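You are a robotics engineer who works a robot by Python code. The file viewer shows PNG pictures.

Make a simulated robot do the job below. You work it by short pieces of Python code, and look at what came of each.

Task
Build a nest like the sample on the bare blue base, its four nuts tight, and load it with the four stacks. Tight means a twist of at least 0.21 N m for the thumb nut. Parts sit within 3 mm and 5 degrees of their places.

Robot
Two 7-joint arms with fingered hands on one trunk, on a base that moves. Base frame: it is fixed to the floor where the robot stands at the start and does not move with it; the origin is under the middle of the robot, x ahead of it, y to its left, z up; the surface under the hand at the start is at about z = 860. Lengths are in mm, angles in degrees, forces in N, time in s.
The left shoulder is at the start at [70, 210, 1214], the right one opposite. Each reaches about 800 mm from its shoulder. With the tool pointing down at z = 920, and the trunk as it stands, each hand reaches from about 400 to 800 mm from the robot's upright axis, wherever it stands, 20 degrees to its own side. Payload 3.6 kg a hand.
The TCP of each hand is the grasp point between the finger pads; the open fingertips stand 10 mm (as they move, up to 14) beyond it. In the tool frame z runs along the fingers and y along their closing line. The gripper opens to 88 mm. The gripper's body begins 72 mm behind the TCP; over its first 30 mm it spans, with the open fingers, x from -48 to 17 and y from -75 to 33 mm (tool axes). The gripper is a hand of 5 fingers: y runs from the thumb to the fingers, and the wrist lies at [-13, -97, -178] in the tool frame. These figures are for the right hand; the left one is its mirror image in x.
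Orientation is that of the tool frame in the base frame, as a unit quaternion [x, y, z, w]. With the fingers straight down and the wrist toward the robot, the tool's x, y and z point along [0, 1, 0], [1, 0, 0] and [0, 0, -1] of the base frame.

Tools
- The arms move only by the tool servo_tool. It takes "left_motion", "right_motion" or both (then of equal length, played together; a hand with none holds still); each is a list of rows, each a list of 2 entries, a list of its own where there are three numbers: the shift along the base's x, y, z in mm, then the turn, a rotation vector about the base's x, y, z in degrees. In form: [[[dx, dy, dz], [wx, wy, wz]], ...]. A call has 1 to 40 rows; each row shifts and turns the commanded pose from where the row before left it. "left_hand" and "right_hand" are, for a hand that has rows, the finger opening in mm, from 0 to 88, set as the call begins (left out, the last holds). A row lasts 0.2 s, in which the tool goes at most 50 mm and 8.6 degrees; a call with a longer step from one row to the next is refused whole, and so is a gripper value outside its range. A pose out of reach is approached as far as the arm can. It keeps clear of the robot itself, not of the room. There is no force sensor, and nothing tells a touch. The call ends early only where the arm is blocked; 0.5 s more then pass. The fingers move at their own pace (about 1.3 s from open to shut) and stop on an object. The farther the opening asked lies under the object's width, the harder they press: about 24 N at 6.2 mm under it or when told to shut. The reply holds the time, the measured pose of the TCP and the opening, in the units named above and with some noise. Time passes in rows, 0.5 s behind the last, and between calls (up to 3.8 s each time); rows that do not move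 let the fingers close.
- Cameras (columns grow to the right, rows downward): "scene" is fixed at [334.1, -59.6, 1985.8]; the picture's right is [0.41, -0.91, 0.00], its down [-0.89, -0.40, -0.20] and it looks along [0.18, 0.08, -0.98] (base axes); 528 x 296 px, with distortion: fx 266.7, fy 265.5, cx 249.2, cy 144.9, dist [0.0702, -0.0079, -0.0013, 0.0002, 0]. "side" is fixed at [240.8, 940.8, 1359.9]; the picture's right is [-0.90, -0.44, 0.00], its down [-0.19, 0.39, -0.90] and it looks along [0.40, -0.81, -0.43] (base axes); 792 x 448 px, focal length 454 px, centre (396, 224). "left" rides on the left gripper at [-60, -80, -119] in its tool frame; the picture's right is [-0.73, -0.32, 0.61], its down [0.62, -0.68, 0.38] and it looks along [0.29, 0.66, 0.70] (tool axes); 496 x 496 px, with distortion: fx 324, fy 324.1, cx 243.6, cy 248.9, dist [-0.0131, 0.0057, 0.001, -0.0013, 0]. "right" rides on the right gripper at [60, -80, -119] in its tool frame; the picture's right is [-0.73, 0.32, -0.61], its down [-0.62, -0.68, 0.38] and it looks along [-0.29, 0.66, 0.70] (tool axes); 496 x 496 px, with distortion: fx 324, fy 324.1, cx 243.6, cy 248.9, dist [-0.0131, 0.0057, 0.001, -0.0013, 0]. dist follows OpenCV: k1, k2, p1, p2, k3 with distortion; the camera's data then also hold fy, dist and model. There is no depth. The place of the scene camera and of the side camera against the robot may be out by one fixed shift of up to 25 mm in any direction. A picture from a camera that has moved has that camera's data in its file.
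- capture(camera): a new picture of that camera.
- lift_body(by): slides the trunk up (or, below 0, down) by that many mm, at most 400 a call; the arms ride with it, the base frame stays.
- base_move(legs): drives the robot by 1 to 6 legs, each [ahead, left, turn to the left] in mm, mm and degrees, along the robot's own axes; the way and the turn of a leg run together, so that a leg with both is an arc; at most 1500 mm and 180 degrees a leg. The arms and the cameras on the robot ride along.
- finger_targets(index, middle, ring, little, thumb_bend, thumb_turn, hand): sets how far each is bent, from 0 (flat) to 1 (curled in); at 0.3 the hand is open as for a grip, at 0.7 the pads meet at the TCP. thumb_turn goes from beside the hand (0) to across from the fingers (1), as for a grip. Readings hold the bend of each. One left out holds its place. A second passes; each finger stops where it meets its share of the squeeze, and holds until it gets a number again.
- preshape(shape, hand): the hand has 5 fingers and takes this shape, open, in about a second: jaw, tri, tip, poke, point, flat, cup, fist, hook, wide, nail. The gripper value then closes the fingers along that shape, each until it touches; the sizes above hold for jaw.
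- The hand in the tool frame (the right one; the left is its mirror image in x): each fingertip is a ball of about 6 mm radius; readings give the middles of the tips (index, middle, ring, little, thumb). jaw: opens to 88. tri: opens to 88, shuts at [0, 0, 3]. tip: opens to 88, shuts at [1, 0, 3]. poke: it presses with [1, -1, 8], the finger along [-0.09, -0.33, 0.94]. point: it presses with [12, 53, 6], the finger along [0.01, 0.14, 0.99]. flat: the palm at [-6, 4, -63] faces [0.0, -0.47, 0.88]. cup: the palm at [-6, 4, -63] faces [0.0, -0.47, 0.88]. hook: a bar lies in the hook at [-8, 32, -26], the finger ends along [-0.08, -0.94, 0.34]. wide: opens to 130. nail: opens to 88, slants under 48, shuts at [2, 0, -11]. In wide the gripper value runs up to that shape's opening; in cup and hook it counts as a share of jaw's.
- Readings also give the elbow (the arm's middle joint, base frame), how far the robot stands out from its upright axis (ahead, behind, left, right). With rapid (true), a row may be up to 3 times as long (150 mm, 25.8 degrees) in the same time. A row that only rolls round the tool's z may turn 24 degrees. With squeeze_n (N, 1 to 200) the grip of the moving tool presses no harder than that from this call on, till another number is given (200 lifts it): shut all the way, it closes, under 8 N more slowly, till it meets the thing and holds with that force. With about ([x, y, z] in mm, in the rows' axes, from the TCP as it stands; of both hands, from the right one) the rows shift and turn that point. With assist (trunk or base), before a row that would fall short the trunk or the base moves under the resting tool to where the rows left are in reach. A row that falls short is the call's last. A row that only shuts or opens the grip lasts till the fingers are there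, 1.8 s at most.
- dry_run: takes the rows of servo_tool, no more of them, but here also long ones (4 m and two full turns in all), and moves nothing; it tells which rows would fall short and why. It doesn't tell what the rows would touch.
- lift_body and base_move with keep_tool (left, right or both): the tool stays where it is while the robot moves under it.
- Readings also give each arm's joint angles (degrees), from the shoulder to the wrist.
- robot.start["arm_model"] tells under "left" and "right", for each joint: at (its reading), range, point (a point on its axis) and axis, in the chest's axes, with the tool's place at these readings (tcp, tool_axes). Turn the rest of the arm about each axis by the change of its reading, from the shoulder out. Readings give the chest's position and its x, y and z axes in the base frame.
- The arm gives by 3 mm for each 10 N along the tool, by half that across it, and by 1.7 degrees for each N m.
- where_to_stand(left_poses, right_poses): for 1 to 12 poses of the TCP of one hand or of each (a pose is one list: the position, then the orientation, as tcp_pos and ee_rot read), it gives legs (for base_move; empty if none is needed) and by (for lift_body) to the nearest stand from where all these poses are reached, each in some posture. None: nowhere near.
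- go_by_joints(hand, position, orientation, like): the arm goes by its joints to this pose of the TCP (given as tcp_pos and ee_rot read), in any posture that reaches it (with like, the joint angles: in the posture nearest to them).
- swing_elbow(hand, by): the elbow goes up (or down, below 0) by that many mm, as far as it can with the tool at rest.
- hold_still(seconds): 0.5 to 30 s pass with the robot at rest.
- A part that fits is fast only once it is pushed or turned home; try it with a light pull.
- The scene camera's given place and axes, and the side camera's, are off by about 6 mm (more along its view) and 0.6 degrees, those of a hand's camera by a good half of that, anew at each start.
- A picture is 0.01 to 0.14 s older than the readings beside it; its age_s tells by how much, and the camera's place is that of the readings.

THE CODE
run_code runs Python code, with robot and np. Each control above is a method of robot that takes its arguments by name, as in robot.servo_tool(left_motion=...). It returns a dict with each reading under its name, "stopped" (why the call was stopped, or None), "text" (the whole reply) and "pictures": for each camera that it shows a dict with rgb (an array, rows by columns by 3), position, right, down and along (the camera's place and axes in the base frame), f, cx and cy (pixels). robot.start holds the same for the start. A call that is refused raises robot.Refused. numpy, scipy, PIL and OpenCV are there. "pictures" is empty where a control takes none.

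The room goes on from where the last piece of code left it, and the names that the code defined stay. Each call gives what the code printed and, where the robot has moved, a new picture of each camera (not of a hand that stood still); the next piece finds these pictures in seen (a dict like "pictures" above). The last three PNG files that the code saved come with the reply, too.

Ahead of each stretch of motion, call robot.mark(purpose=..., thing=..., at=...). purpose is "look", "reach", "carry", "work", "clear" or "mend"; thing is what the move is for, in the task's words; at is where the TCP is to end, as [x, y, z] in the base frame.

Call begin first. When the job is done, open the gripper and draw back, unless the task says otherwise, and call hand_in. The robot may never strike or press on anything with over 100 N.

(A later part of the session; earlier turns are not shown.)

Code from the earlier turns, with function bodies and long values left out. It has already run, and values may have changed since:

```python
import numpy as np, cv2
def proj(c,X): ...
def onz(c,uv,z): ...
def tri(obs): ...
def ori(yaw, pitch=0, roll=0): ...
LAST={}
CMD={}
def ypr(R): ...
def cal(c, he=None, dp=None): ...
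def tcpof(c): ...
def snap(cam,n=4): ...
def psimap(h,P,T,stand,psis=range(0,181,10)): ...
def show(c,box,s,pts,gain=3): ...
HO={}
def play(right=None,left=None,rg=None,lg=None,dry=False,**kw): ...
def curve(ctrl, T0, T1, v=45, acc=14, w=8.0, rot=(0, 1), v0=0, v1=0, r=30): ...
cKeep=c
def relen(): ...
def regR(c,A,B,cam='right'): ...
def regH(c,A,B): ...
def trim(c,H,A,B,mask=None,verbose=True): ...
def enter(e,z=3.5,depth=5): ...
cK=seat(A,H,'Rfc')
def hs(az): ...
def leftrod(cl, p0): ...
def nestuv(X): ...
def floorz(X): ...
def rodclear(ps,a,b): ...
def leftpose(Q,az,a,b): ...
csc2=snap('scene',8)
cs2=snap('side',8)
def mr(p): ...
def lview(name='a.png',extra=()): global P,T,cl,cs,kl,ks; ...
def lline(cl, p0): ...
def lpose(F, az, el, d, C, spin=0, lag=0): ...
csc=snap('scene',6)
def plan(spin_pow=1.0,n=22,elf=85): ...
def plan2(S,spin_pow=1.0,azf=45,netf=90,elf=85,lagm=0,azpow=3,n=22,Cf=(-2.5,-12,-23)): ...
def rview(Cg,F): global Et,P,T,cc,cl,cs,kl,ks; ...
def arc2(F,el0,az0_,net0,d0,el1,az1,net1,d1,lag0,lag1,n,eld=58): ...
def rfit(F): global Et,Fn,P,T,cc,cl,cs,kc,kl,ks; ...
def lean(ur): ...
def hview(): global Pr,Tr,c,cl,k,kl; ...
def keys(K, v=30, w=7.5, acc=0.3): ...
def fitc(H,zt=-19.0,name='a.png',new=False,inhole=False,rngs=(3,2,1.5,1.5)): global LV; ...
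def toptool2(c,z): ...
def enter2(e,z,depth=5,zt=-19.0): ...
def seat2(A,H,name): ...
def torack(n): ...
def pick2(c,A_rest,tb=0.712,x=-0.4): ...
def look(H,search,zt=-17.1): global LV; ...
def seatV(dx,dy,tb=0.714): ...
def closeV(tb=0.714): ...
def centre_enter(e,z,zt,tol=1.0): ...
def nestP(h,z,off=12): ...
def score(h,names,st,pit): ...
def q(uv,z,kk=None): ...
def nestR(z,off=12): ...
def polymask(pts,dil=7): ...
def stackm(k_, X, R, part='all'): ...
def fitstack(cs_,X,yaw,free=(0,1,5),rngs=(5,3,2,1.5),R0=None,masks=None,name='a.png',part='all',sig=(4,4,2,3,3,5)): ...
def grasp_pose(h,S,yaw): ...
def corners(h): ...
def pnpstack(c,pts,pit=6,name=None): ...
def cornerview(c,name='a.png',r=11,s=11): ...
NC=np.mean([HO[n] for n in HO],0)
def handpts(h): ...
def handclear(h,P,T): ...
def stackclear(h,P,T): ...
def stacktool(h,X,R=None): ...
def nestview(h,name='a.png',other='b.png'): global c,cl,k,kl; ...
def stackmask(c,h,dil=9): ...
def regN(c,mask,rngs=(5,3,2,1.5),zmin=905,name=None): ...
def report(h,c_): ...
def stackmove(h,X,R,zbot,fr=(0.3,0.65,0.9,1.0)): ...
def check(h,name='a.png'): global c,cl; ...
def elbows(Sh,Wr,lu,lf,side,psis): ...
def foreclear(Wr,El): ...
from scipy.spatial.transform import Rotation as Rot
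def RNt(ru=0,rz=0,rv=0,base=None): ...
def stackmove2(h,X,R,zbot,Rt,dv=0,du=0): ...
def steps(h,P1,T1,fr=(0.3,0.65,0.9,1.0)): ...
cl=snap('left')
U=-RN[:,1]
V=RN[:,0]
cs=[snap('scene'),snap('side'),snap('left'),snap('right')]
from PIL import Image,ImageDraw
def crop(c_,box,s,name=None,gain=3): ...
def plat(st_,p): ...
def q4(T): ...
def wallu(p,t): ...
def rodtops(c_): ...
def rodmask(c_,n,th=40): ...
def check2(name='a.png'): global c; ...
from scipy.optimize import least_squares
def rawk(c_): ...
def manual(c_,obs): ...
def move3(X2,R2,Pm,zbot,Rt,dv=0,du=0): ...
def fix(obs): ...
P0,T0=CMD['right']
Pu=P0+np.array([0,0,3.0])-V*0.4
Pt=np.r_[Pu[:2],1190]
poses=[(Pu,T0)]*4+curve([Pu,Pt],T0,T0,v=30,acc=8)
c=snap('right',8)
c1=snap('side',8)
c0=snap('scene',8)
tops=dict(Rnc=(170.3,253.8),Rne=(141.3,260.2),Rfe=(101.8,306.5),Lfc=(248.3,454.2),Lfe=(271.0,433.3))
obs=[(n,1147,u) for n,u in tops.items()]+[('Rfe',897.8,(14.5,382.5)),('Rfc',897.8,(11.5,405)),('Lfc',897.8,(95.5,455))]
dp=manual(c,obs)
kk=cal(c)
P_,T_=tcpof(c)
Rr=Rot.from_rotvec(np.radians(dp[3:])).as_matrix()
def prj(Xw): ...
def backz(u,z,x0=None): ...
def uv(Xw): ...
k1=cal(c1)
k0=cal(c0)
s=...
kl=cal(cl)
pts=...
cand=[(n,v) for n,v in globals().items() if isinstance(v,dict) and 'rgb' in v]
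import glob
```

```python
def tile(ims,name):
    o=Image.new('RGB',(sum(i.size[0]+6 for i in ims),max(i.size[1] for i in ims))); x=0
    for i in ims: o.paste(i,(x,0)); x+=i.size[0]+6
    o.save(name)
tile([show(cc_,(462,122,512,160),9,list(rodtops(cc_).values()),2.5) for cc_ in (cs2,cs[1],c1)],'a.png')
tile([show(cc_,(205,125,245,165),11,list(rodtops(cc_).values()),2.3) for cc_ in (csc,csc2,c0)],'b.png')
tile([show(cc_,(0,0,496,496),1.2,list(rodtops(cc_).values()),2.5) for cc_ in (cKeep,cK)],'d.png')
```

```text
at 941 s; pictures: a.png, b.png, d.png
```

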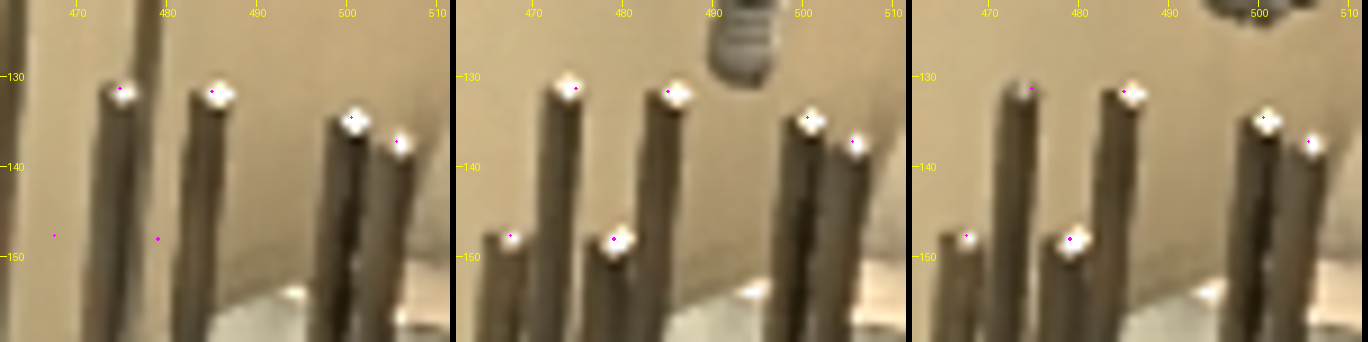

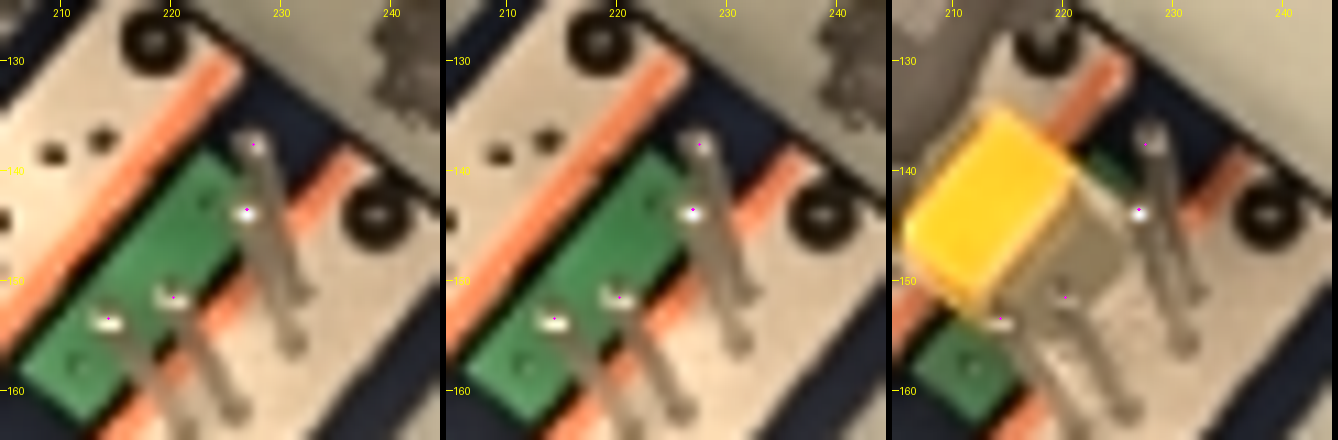

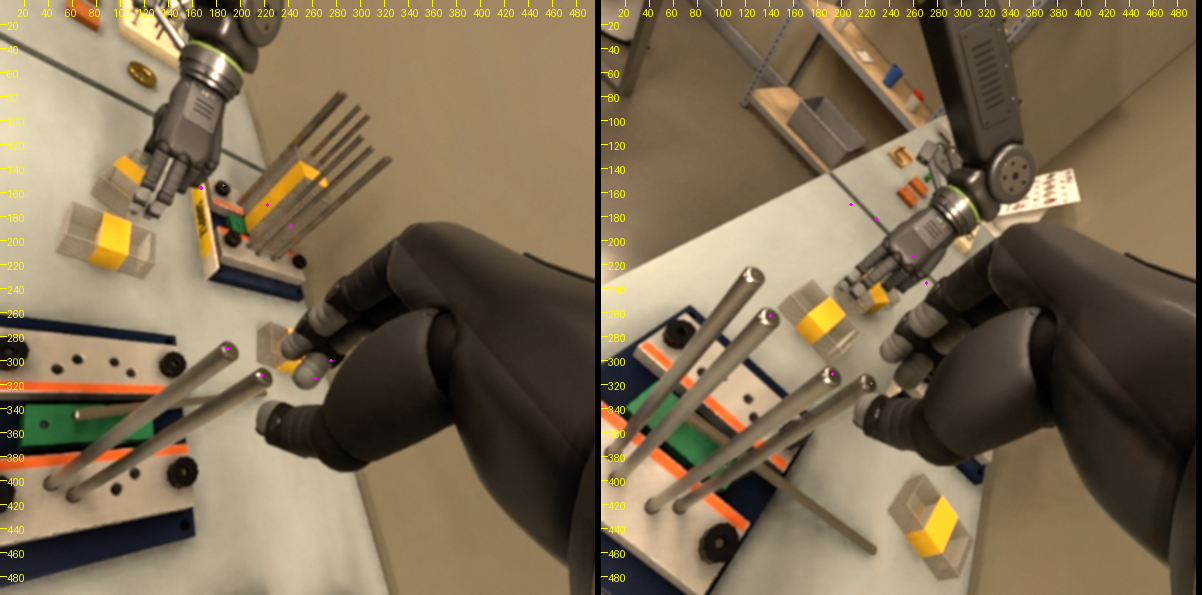

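```python
Pm=tcpof(c)[0]+dp[:3]; off=Pm-CMD['right'][0]; print(off)
th_=np.array(LAST['rd']['right_fingertips'][4]); th_=np.array([0,-40.3,2.3]); print(LAST['rd']['right_fingertips'])
Tq=ori(165.7,18,0)
def thumbat(u,v,z): return np.r_[NC[:2],z]+U*u+V*v-Tq@th_
Pq=thumbat(55,-48.3,1141.5)
Q0,U0=CMD['right']
pr=curve([Q0,Pq-off+U*3+[0,0,36],Pq-off],U0,Tq,v=20,acc=6,rot=(0,0.65),r=18)
tips=np.array([[5,39.7,3.3],[-9,39.5,3],[-23.5,40,1],[-35,38.4,-10.5],th_])
def tipclear(p,t):
    out=[]
    for q in p+tips@t.T:
        out.append(min(np.hypot(max(np.linalg.norm(q[:2]-np.array(h_o)[:2]-(U[:2]*2.6 if n=='Rfc' else 0))-5,0),max(q[2]-1147,0))-6.5 for n,h_o in HO.items()))
    return np.round(out,1)
for p,t in pr: print(p.round(0),ypr(t),tipclear(p+off,t))
print(tipclear(thumbat(44,-48,1141.5),Tq))
txt=play(right=pr+[(thumbat(44,-48,1141.5)-off,Tq)],dry=True); print(txt)
```

```text
[ 0.16 -0.57 -1.85]
[[4.5, 40.1, 3.4], [-8.8, 39.3, 3.3], [-23.3, 40.2, 0.8], [-35.9, 41.1, -12.4], [-0.1, -40.7, 2.5]]
[ 473.  118. 1190.] [168.82   4.83  -0.5 ] [40.9 49.2 50.1 53.9 41.5]
[ 476.  109. 1191.] [168.16   7.6   -0.46] [40.2 46.7 56.7 59.3 36.1]
[ 480.   95. 1192.] [167.11  11.99  -0.32] [42.4 45.6 53.8 69.3 30.2]
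[ 483.   81. 1185.] [165.84  17.41  -0.04] [38.5 40.2 46.  61.3 20.3]
[ 482.   80. 1171.] [165.7  18.    0. ] [24.6 26.7 33.3 49.1 10.1]
[ 481.   80. 1162.] [165.7  18.    0. ] [15.6 18.  25.9 42.1  7.6]
[ 481.   80. 1158.] [165.7  18.    0. ] [11.9 14.6 23.1 39.4  7.3]
[11.8 12.4 21.1 37.  -3.7]
every row is in reach
right fingertips at the last pose, as now bent (base frame): [[433.0, 87.0, 1166.0], [436.0, 101.0, 1165.0], [440.0, 114.0, 1168.0], [447.0, 126.0, 1181.0], [509.0, 73.0, 1142.0]]
at 941 s; pictures: scene, side
```

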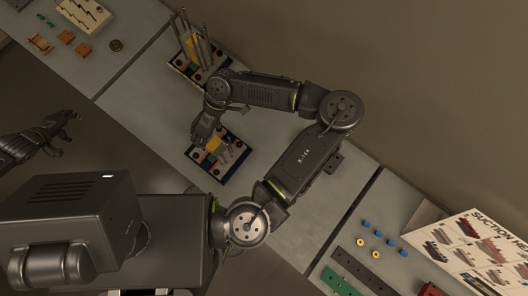

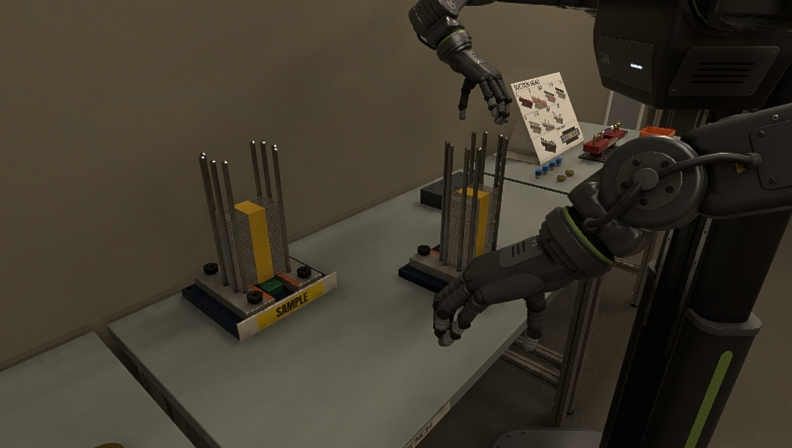

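```python
robot.mark(purpose='mend',thing='leaning rod',at=[float(x) for x in thumbat(44.3,-48,1141.5)])
rd=play(right=pr)
c=snap('right',6); c1=snap('side',8); c0=snap('scene',8)
rt=rodtops(c); print(rt)
P_,T_=tcpof(c); tw=P_+T_@th_; print(uv(tw),tw[2])
show(c,(100,250,330,496),4.5,list(rt.values())+[proj(cal(c),tw)],2.5).save('a.png')
show(c1,(440,105,520,160),12,list(rodtops(c1).values())+[proj(cal(c1),tw)],2.5).save('b.png')
```

```text
t=942.3 right pos [ 482.3   79.9 1156.3] ypr [165.58  18.     0.31] gap 68.5 err [ 1.3 -0.2 -1.7] rot [-0.3   0.08 -0.12]
{'Rnc': [242.1, 262.3], 'Rne': [224.5, 267.3], 'Rfe': [212.7, 308.7], 'Rfc': [224.0, 348.2], 'Lfc': [357.7, 442.2], 'Lfe': [364.3, 421.2], 'Lne': [354.6, 371.9], 'Lnc': [341.0, 344.2]}
[ 56.36 -48.53] 1141.3627533811432
at 942 s; pictures: scene, right, side, a.png, b.png
```

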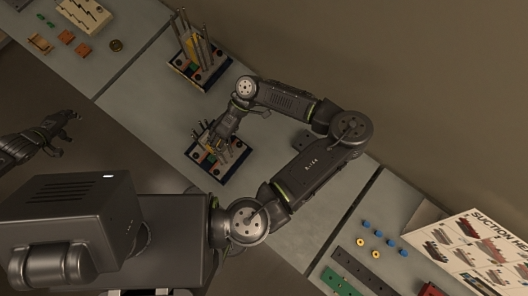

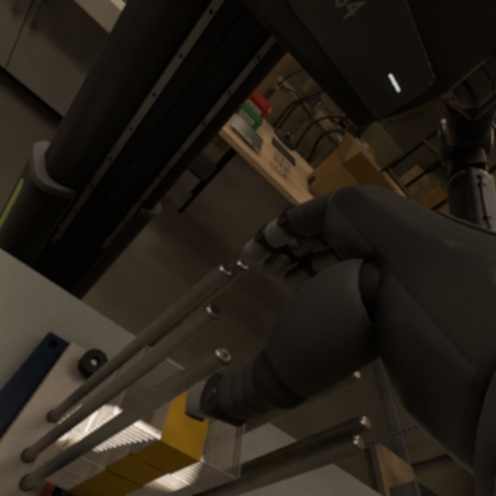

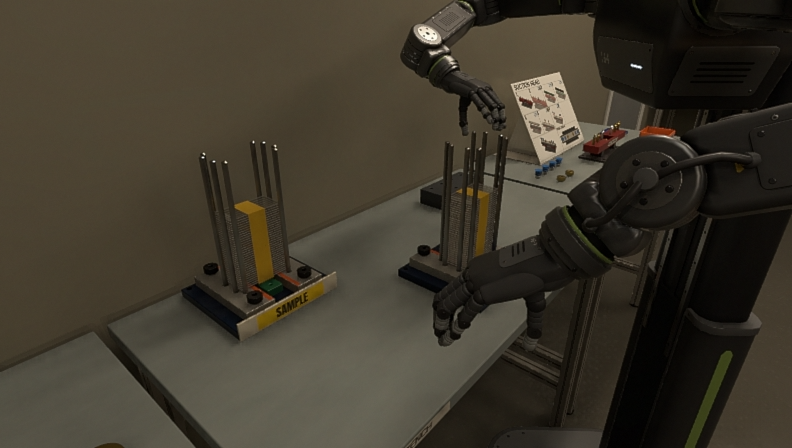

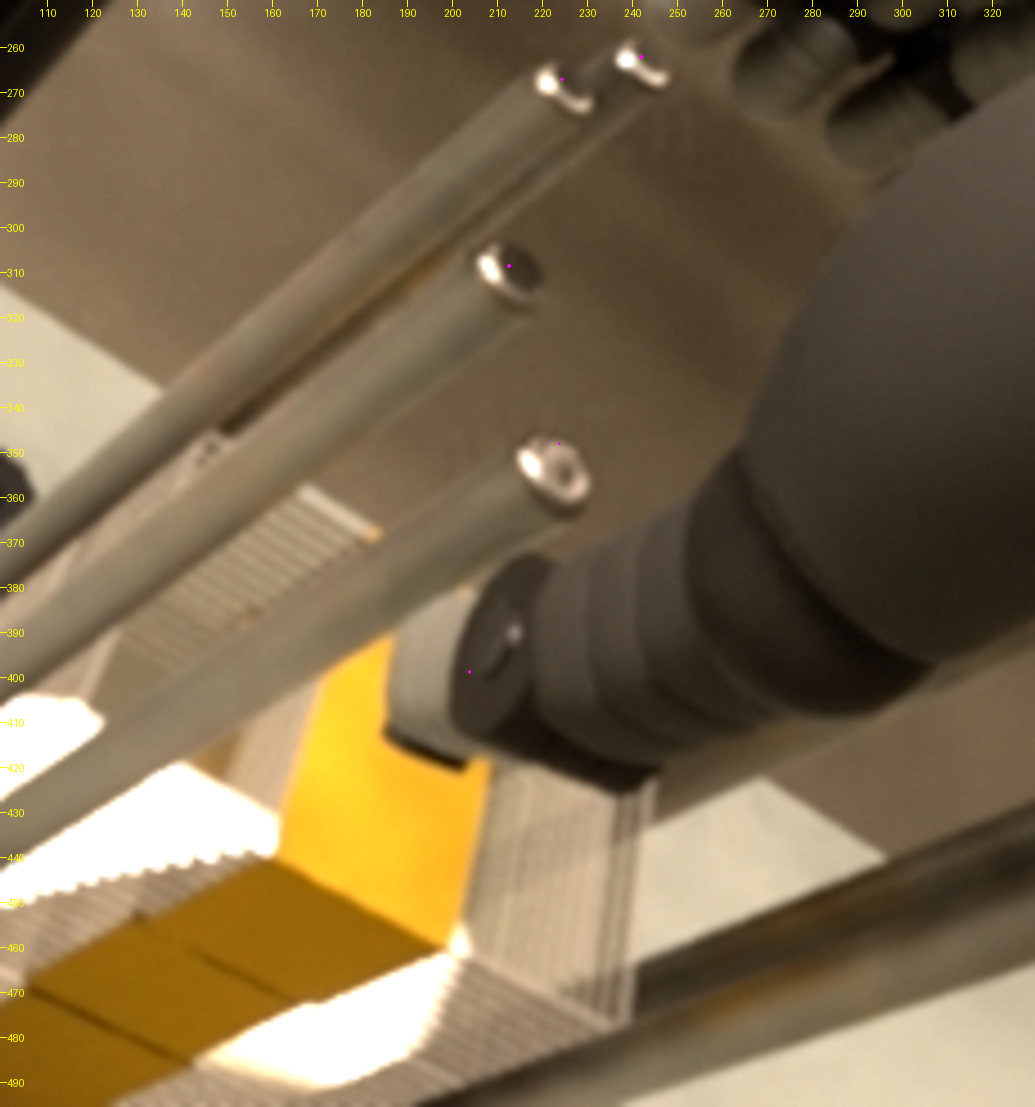

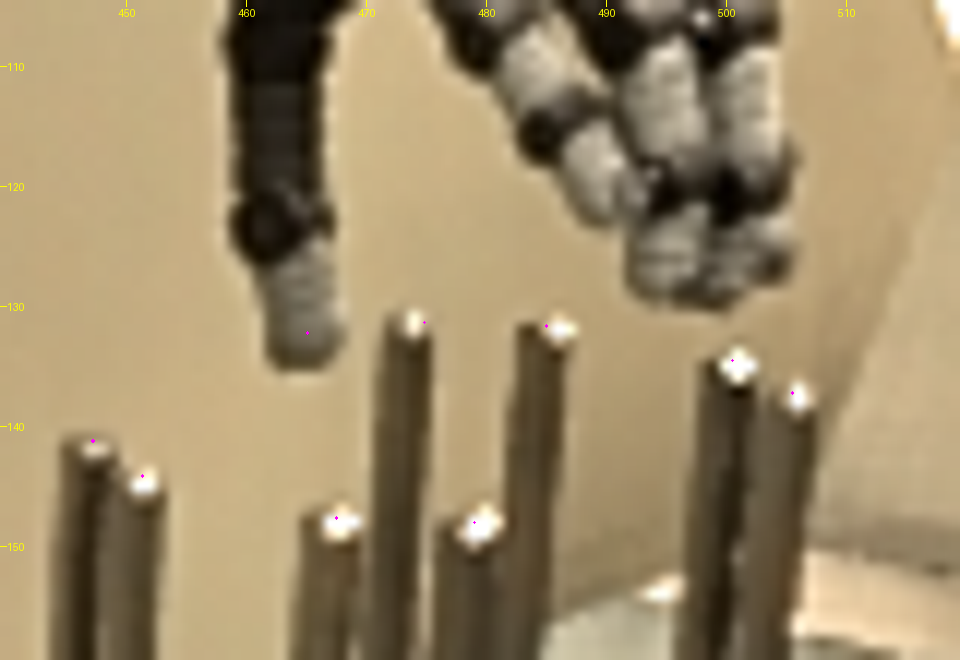

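```python
P0,T0=CMD['right']
rd=play(right=[(P0-U*d+V*0.4,T0) for d in (5,8.5,10.5,11.4)])
c=snap('right',6); c1=snap('side',8)
rt=rodtops(c); P_,T_=tcpof(c); tw=P_+T_@th_; print(uv(tw),tw[2],rt)
show(c,(100,250,330,496),4.5,list(rt.values())+[proj(cal(c),tw)],2.5).save('a.png')
show(c1,(440,105,520,160),12,list(rodtops(c1).values())+[proj(cal(c1),tw)],2.5).save('b.png')
```

```text
t=943.5 right pos [ 472.1   81.8 1157.3] ypr [165.44  17.82   0.48] gap 68.5 err [ 2.  -1.5 -0.7] rot [-0.51 -0.06 -0.26]
[ 44.67 -46.72] 1142.7951603244976 {'Rnc': [236.2, 272.9], 'Rne': [216.9, 279.3], 'Rfe': [202.6, 325.9], 'Rfc': [213.9, 369.5], 'Lfc': [357.4, 465.3], 'Lfe': [364.6, 441.0], 'Lne': [354.6, 386.7], 'Lnc': [340.4, 356.9]}
at 943 s; pictures: scene, right, side, a.png, b.png
```

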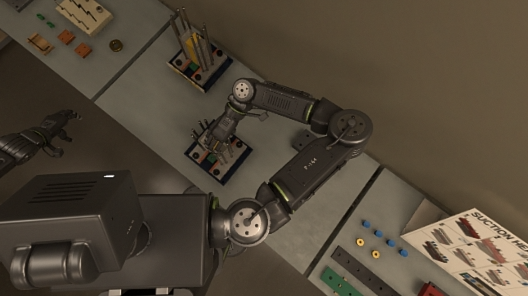

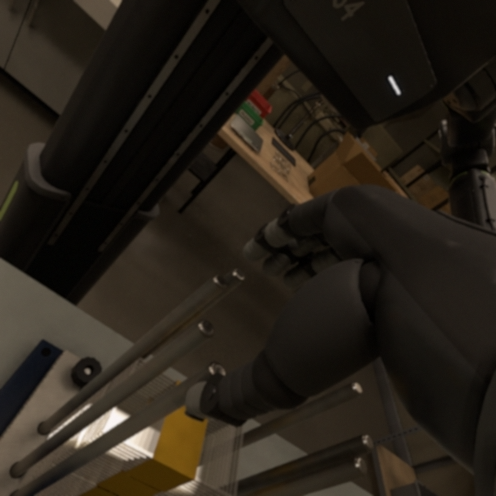

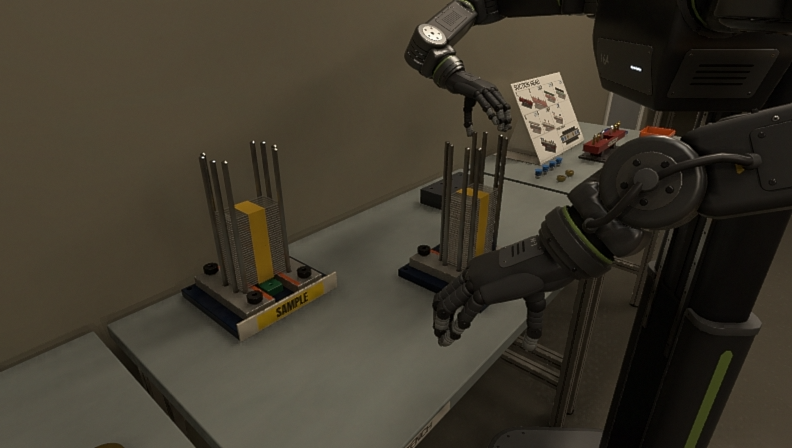

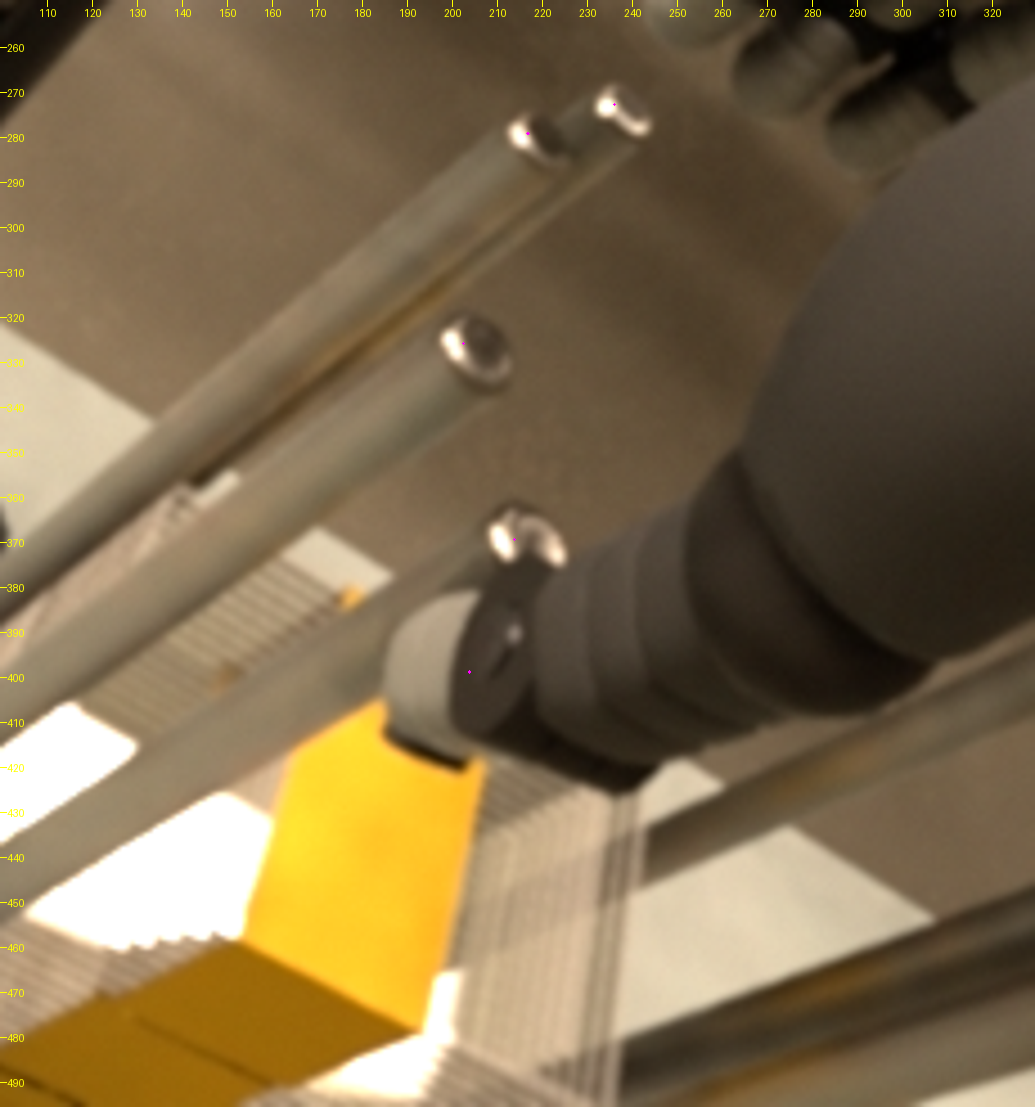

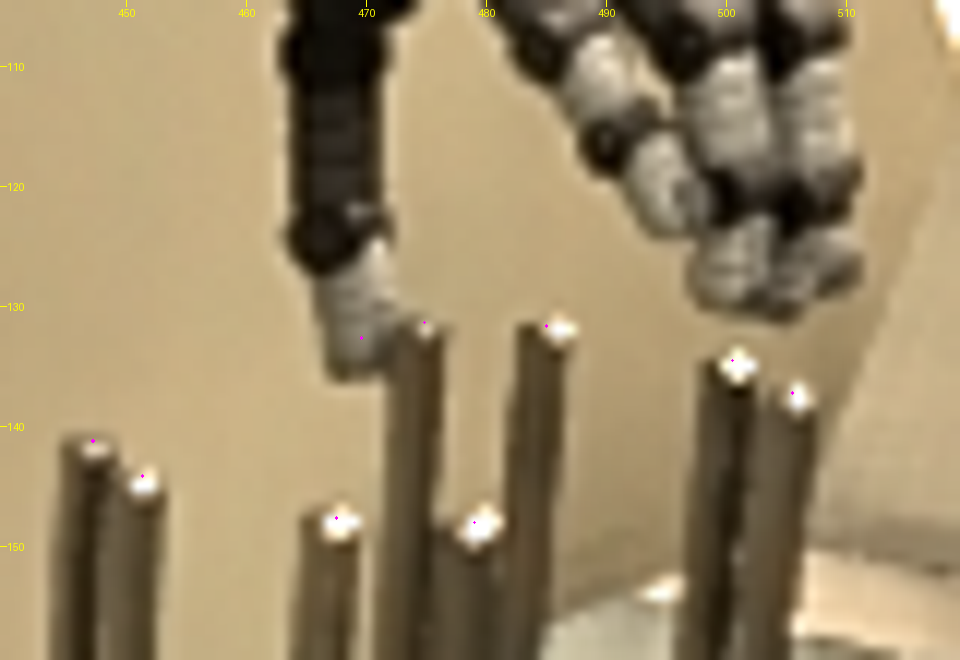

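```python
P0,T0=CMD['right']
Pe=np.array([500.,-110.,1215.])
pr=[(P0+U*4,T0)]+curve([P0+U*4,P0+U*14+[0,0,45],Pe],T0,ori(150,10,0),v=36,acc=9,rot=(0.3,1),r=25)
txt=play(right=pr,dry=True); print(txt)
print([tipclear(p+off,t).min() for p,t in pr])
if txt.startswith('every'):
    robot.mark(purpose='clear',thing='nest',at=[float(x) for x in Pe])
    rd=play(right=pr)
    c1=snap('side',10); c0=snap('scene',10); cl=snap('left',6)
    show(c1,(170,120,540,345),4,list(rodtops(c1).values()),2.5).save('a.png')
    show(c1,(440,120,520,160),14,list(rodtops(c1).values()),2.5).save('b.png')
    show(c0,(155,0,275,195),7,list(rodtops(c0).values()),2.3).save('d.png')
```

```text
right hand would fall short: row 8, 9, 10, 11 (row 8: joint 3, 6 at its end (1 is at the shoulder); short by 31.0 mm and 3.0 degrees; another posture of the arm reaches the last pose; with assist the robot looks for a place from which the rows are in reach)
right fingertips at the last pose, as now bent (base frame): [[464.0, -95.0, 1218.0], [471.0, -83.0, 1217.0], [479.0, -71.0, 1219.0], [486.0, -61.0, 1233.0], [536.0, -131.0, 1205.0]]
[np.float64(-0.1), np.float64(1.3), np.float64(12.5), np.float64(34.6), np.float64(57.0), np.float64(68.8), np.float64(86.3), np.float64(109.3), np.float64(127.8), np.float64(140.1), np.float64(145.2)]
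at 943 s; pictures: scene, side
```

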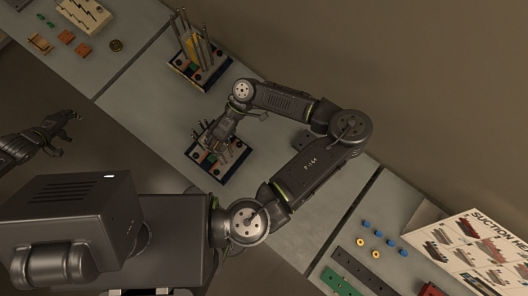

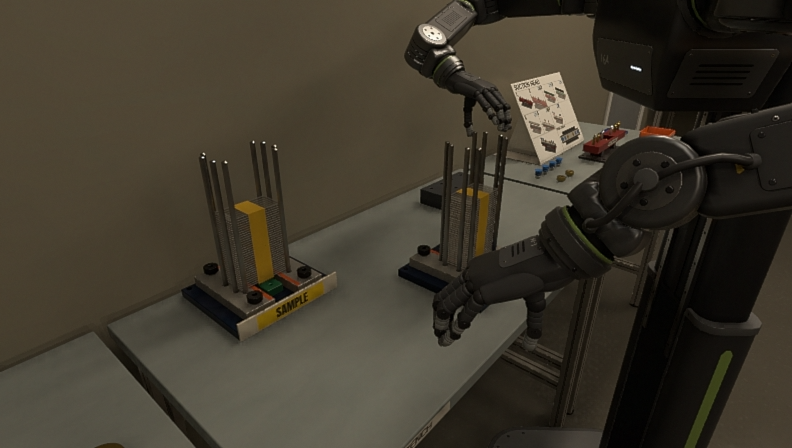

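```python
for Pe,Te in [((540,-110,1190),ori(130,18,0)),((550,-130,1150),ori(115,18,0)),((560,-100,1200),ori(125,20,0)),((560,-140,1120),ori(110,15,0))]:
    Pe=np.array(Pe,float)
    pr=[(P0+U*4,T0)]+curve([P0+U*4,P0+U*16+[0,0,42],Pe],T0,Te,v=32,acc=9,rot=(0.2,1),r=25)
    txt=play(right=pr,dry=True); print(Pe,txt.split('\n')[0],[round(float(tipclear(p+off,t).min())) for p,t in pr],max(round(wallu(p,t)) for p,t in pr),psimap('right',Pe,Te,(149,78,24.7,183)))
```

```text
[ 540. -110. 1190.] right hand would fall short: row 9, 10, 11, 12 (row 9: joint 6 at its end (1 is at the shoulder); short by 19.0 mm and 4.0 degrees; another posture of the arm reaches the last pose; with assist the robot looks for a place from which the rows are in reach) [0, 2, 12, 32, 53, 54, 64, 82, 106, 125, 138, 143] 306 66666666666FFFFFFF-
[ 550. -130. 1150.] every row is in reach [0, 2, 11, 32, 47, 42, 49, 68, 91, 118, 139, 154, 160] 297 6666666666FFFFFFFFF
[ 560. -100. 1200.] every row is in reach [0, 2, 11, 32, 55, 57, 67, 85, 108, 127, 141, 146] 320 66666666666FFFFFFF-
[ 560. -140. 1120.] every row is in reach [0, 2, 13, 33, 41, 34, 46, 68, 96, 127, 151, 167, 173] 295 666666666+FFFFFFFFF
at 943 s; pictures: scene, side
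```

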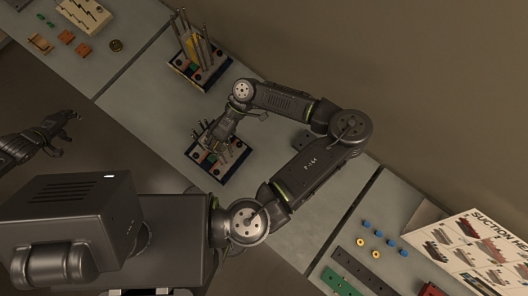

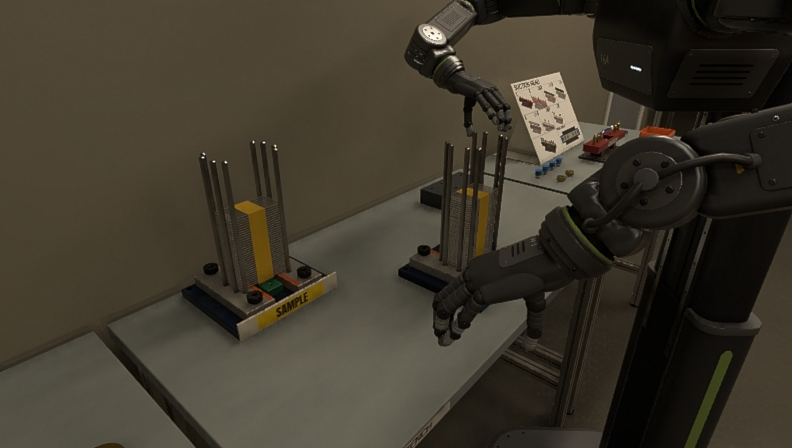

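```python
for Pe,Te in [((610,-70,1150),ori(85,12,0)),((600,-90,1130),ori(70,12,0)),((620,-40,1170),ori(100,15,0)),((590,-110,1140),ori(50,12,0)),((630,-60,1120),ori(90,15,0))]:
    Pe=np.array(Pe,float)
    pr=[(P0+U*4,T0)]+curve([P0+U*4,P0+U*16+[0,0,42],np.array([560,10,1195.]),Pe],T0,Te,v=26,acc=9,rot=(0.15,1),r=25)
    txt=play(right=pr,dry=True); print(Pe,len(pr),txt.split('\n')[0][:90],[round(float(handclear('right',p+off,t)[0])) for p,t in pr],max(round(wallu(p,t)) for p,t in pr),psimap('right',Pe,Te,(149,78,24.7,183)),psimap('right',*pr[len(pr)//2],(149,78,24.7,183)))
```

```text
[ 610.  -70. 1150.] 16 every row is in reach [-3, -2, 6, 23, 41, 44, 44, 52, 63, 74, 86, 100, 115, 131, 141, 146] 287 666666+++FFFFFFFFF- 66666666+++FFFFF223
[ 600.  -90. 1130.] 18 every row is in reach [-3, -2, 5, 21, 38, 44, 44, 49, 58, 68, 77, 88, 100, 113, 129, 144, 154, 158] 282 66666++++FFFFFFFFF+ 66666666+++FFFFFF23
[ 620.  -40. 1170.] 14 every row is in reach [-3, -1, 7, 26, 45, 44, 47, 58, 70, 84, 100, 118, 129, 134] 309 6666666+++FFFFFFFF3 66666666+++FFFFF223
[ 590. -110. 1140.] 21 every row is in reach [-3, -2, 4, 16, 32, 45, 44, 44, 50, 57, 66, 75, 85, 96, 108, 121, 136, 151, 166, 176, 180] 273 66666+++FFFFFFFFF++ 6666666+++FFFFFFF23
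[ 630.  -60. 1120.] 15 every row is in reach [-3, -1, 8, 29, 45, 44, 50, 63, 74, 86, 100, 116, 133, 144, 149] 305 666666+++++FFFFFFFF 666666666++FFFFF223
at 943 s; pictures: scene, side
```

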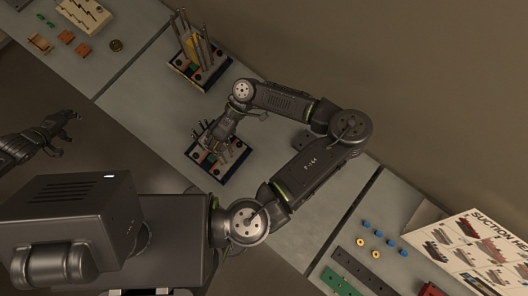

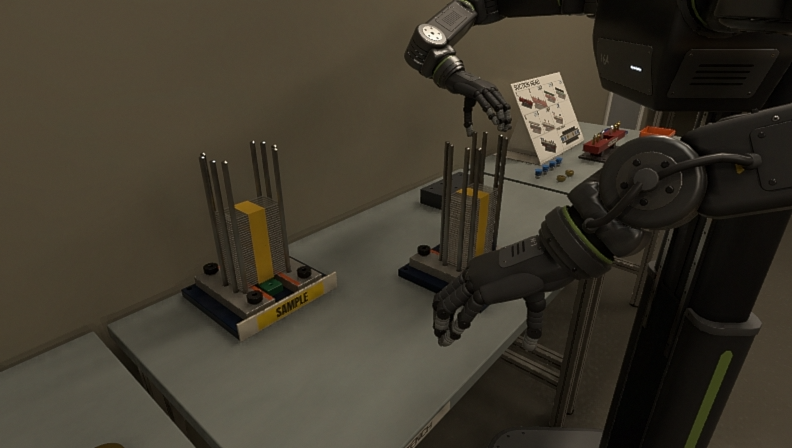

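```python
Pe=np.array([610.,-70.,1150.]); Te=ori(85,12,0)
pr=[(P0+U*4,T0)]+curve([P0+U*4,P0+U*16+[0,0,42],np.array([560,10,1195.]),Pe],T0,Te,v=26,acc=9,rot=(0.15,1),r=25)
robot.mark(purpose='clear',thing='nest',at=[float(x) for x in Pe])
rd=play(right=pr)
c1=snap('side',10); c0=snap('scene',10); c=snap('right',6)
show(c1,(170,120,540,345),4,list(rodtops(c1).values()),2.5).save('a.png')
show(c1,(440,120,520,160),14,list(rodtops(c1).values()),2.5).save('b.png')
show(c0,(155,0,275,195),7,list(rodtops(c0).values()),2.3).save('d.png')
```

```text
t=947.4 right pos [ 611.   -72.5 1148.6] ypr [85.2  11.82  0.38] gap 68.5 err [ 1.  -2.5 -1.4] rot [-0.15  0.4   0.2 ]
at 947 s; pictures: scene, right, side, a.png, b.png, d.png
```

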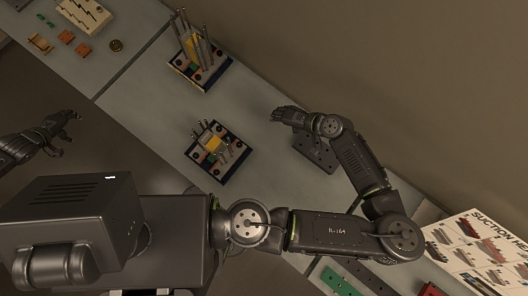

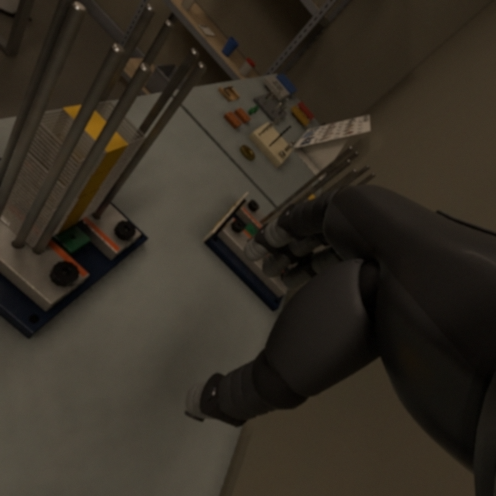

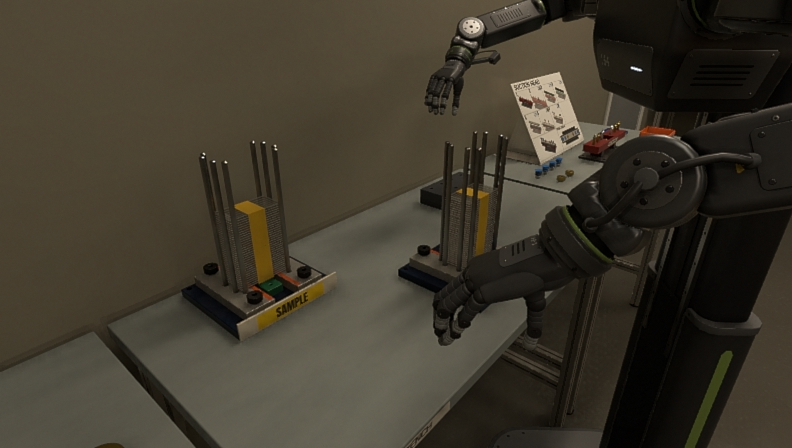

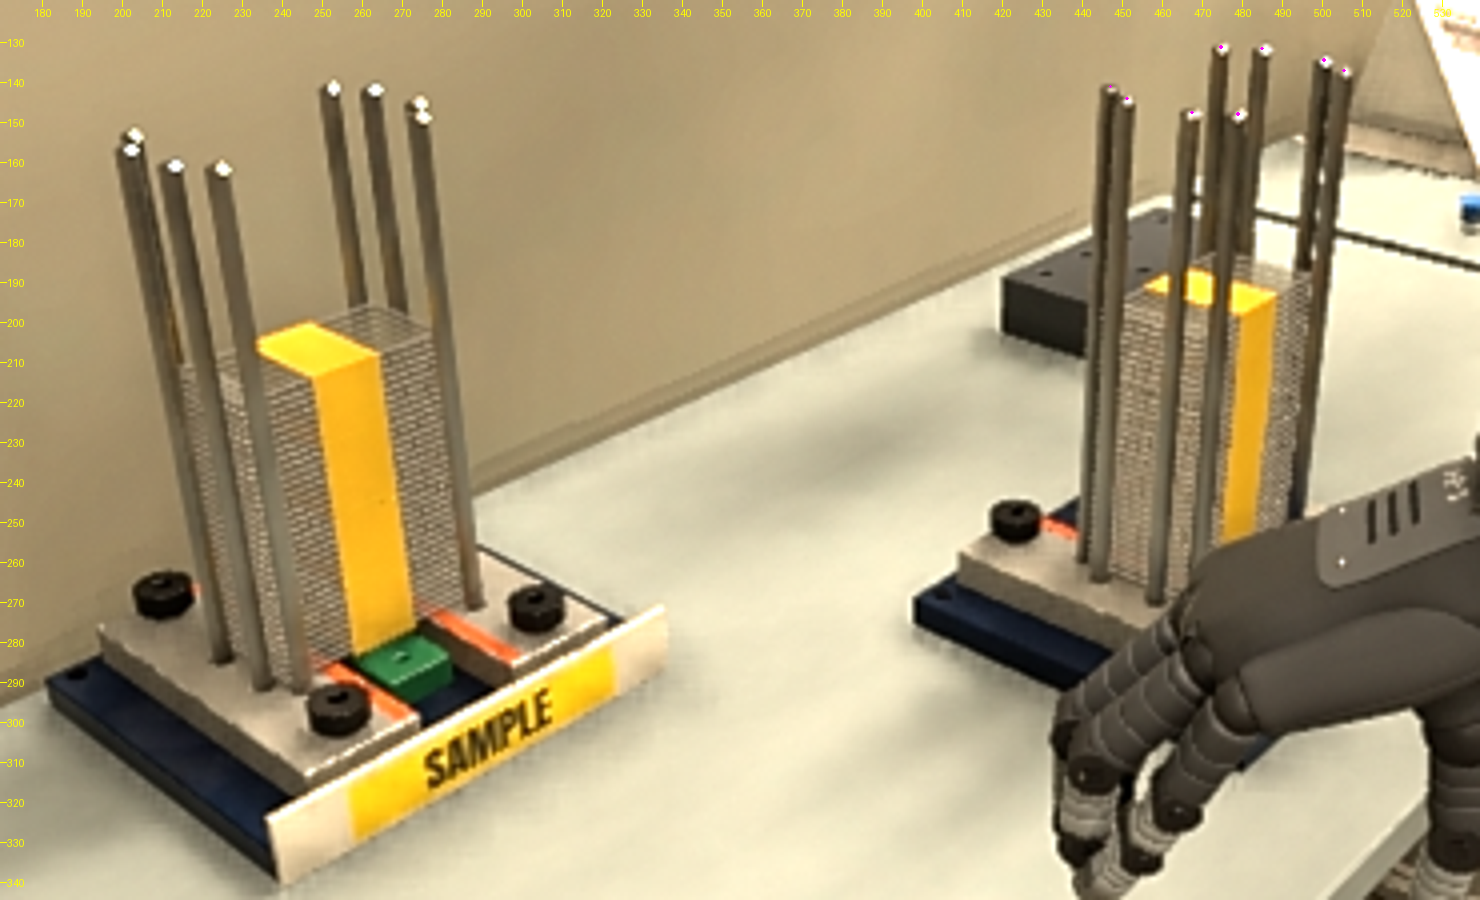

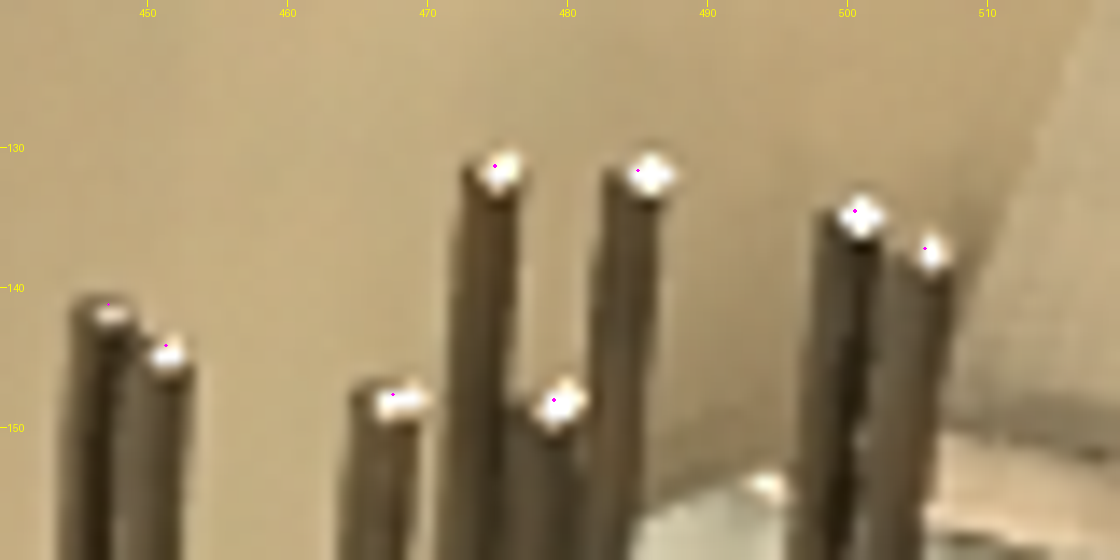

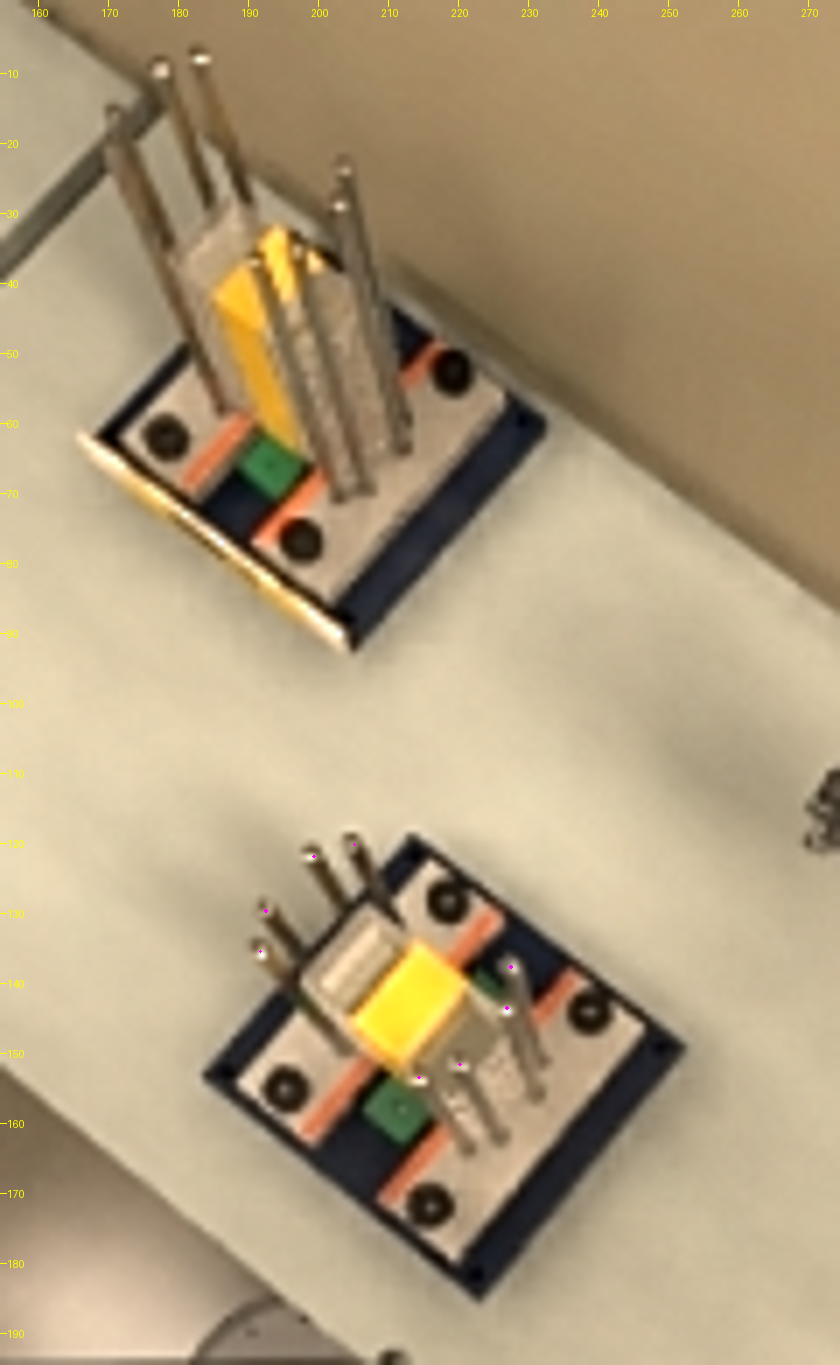

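```python
s0=robot.start['pictures']
for nm,now,fn in (('scene',c0,'a.png'),('side',c1,'b.png')):
    A=np.asarray(s0[nm]['rgb'],float); B=np.asarray(now['rgb'],float)
    sc_=2 if nm=='scene' else 1.4
    im=Image.fromarray(np.clip(np.vstack([A,B])*2,0,255).astype(np.uint8)); im.resize((int(im.size[0]*sc_),int(im.size[1]*sc_)),Image.BICUBIC).save(fn)
k0=cal(c0);k1=cal(c1)
print('mine, band top near-left corner',tri([(k1,(479.7,198.0)),(k0,(204.9,145.3))]))
print('sample, band top near-left corner',tri([(k1,(247.7,213.7)),(k0,(184.8,41.8))]))
print(LAST['rd']['left_finger_gap'],LAST['rd']['right_finger_gap'])
```

```text
mine, band top near-left corner (array([ 455.36,  155.64, 1042.24]), [0.4749897278752905, 0.24527357551220508])
sample, band top near-left corner (array([ 796.76,  407.11, 1042.47]), [0.15403843890500665, 0.0758675618558567])
67.8 68.5
at 947 s; pictures: a.png, b.png
```

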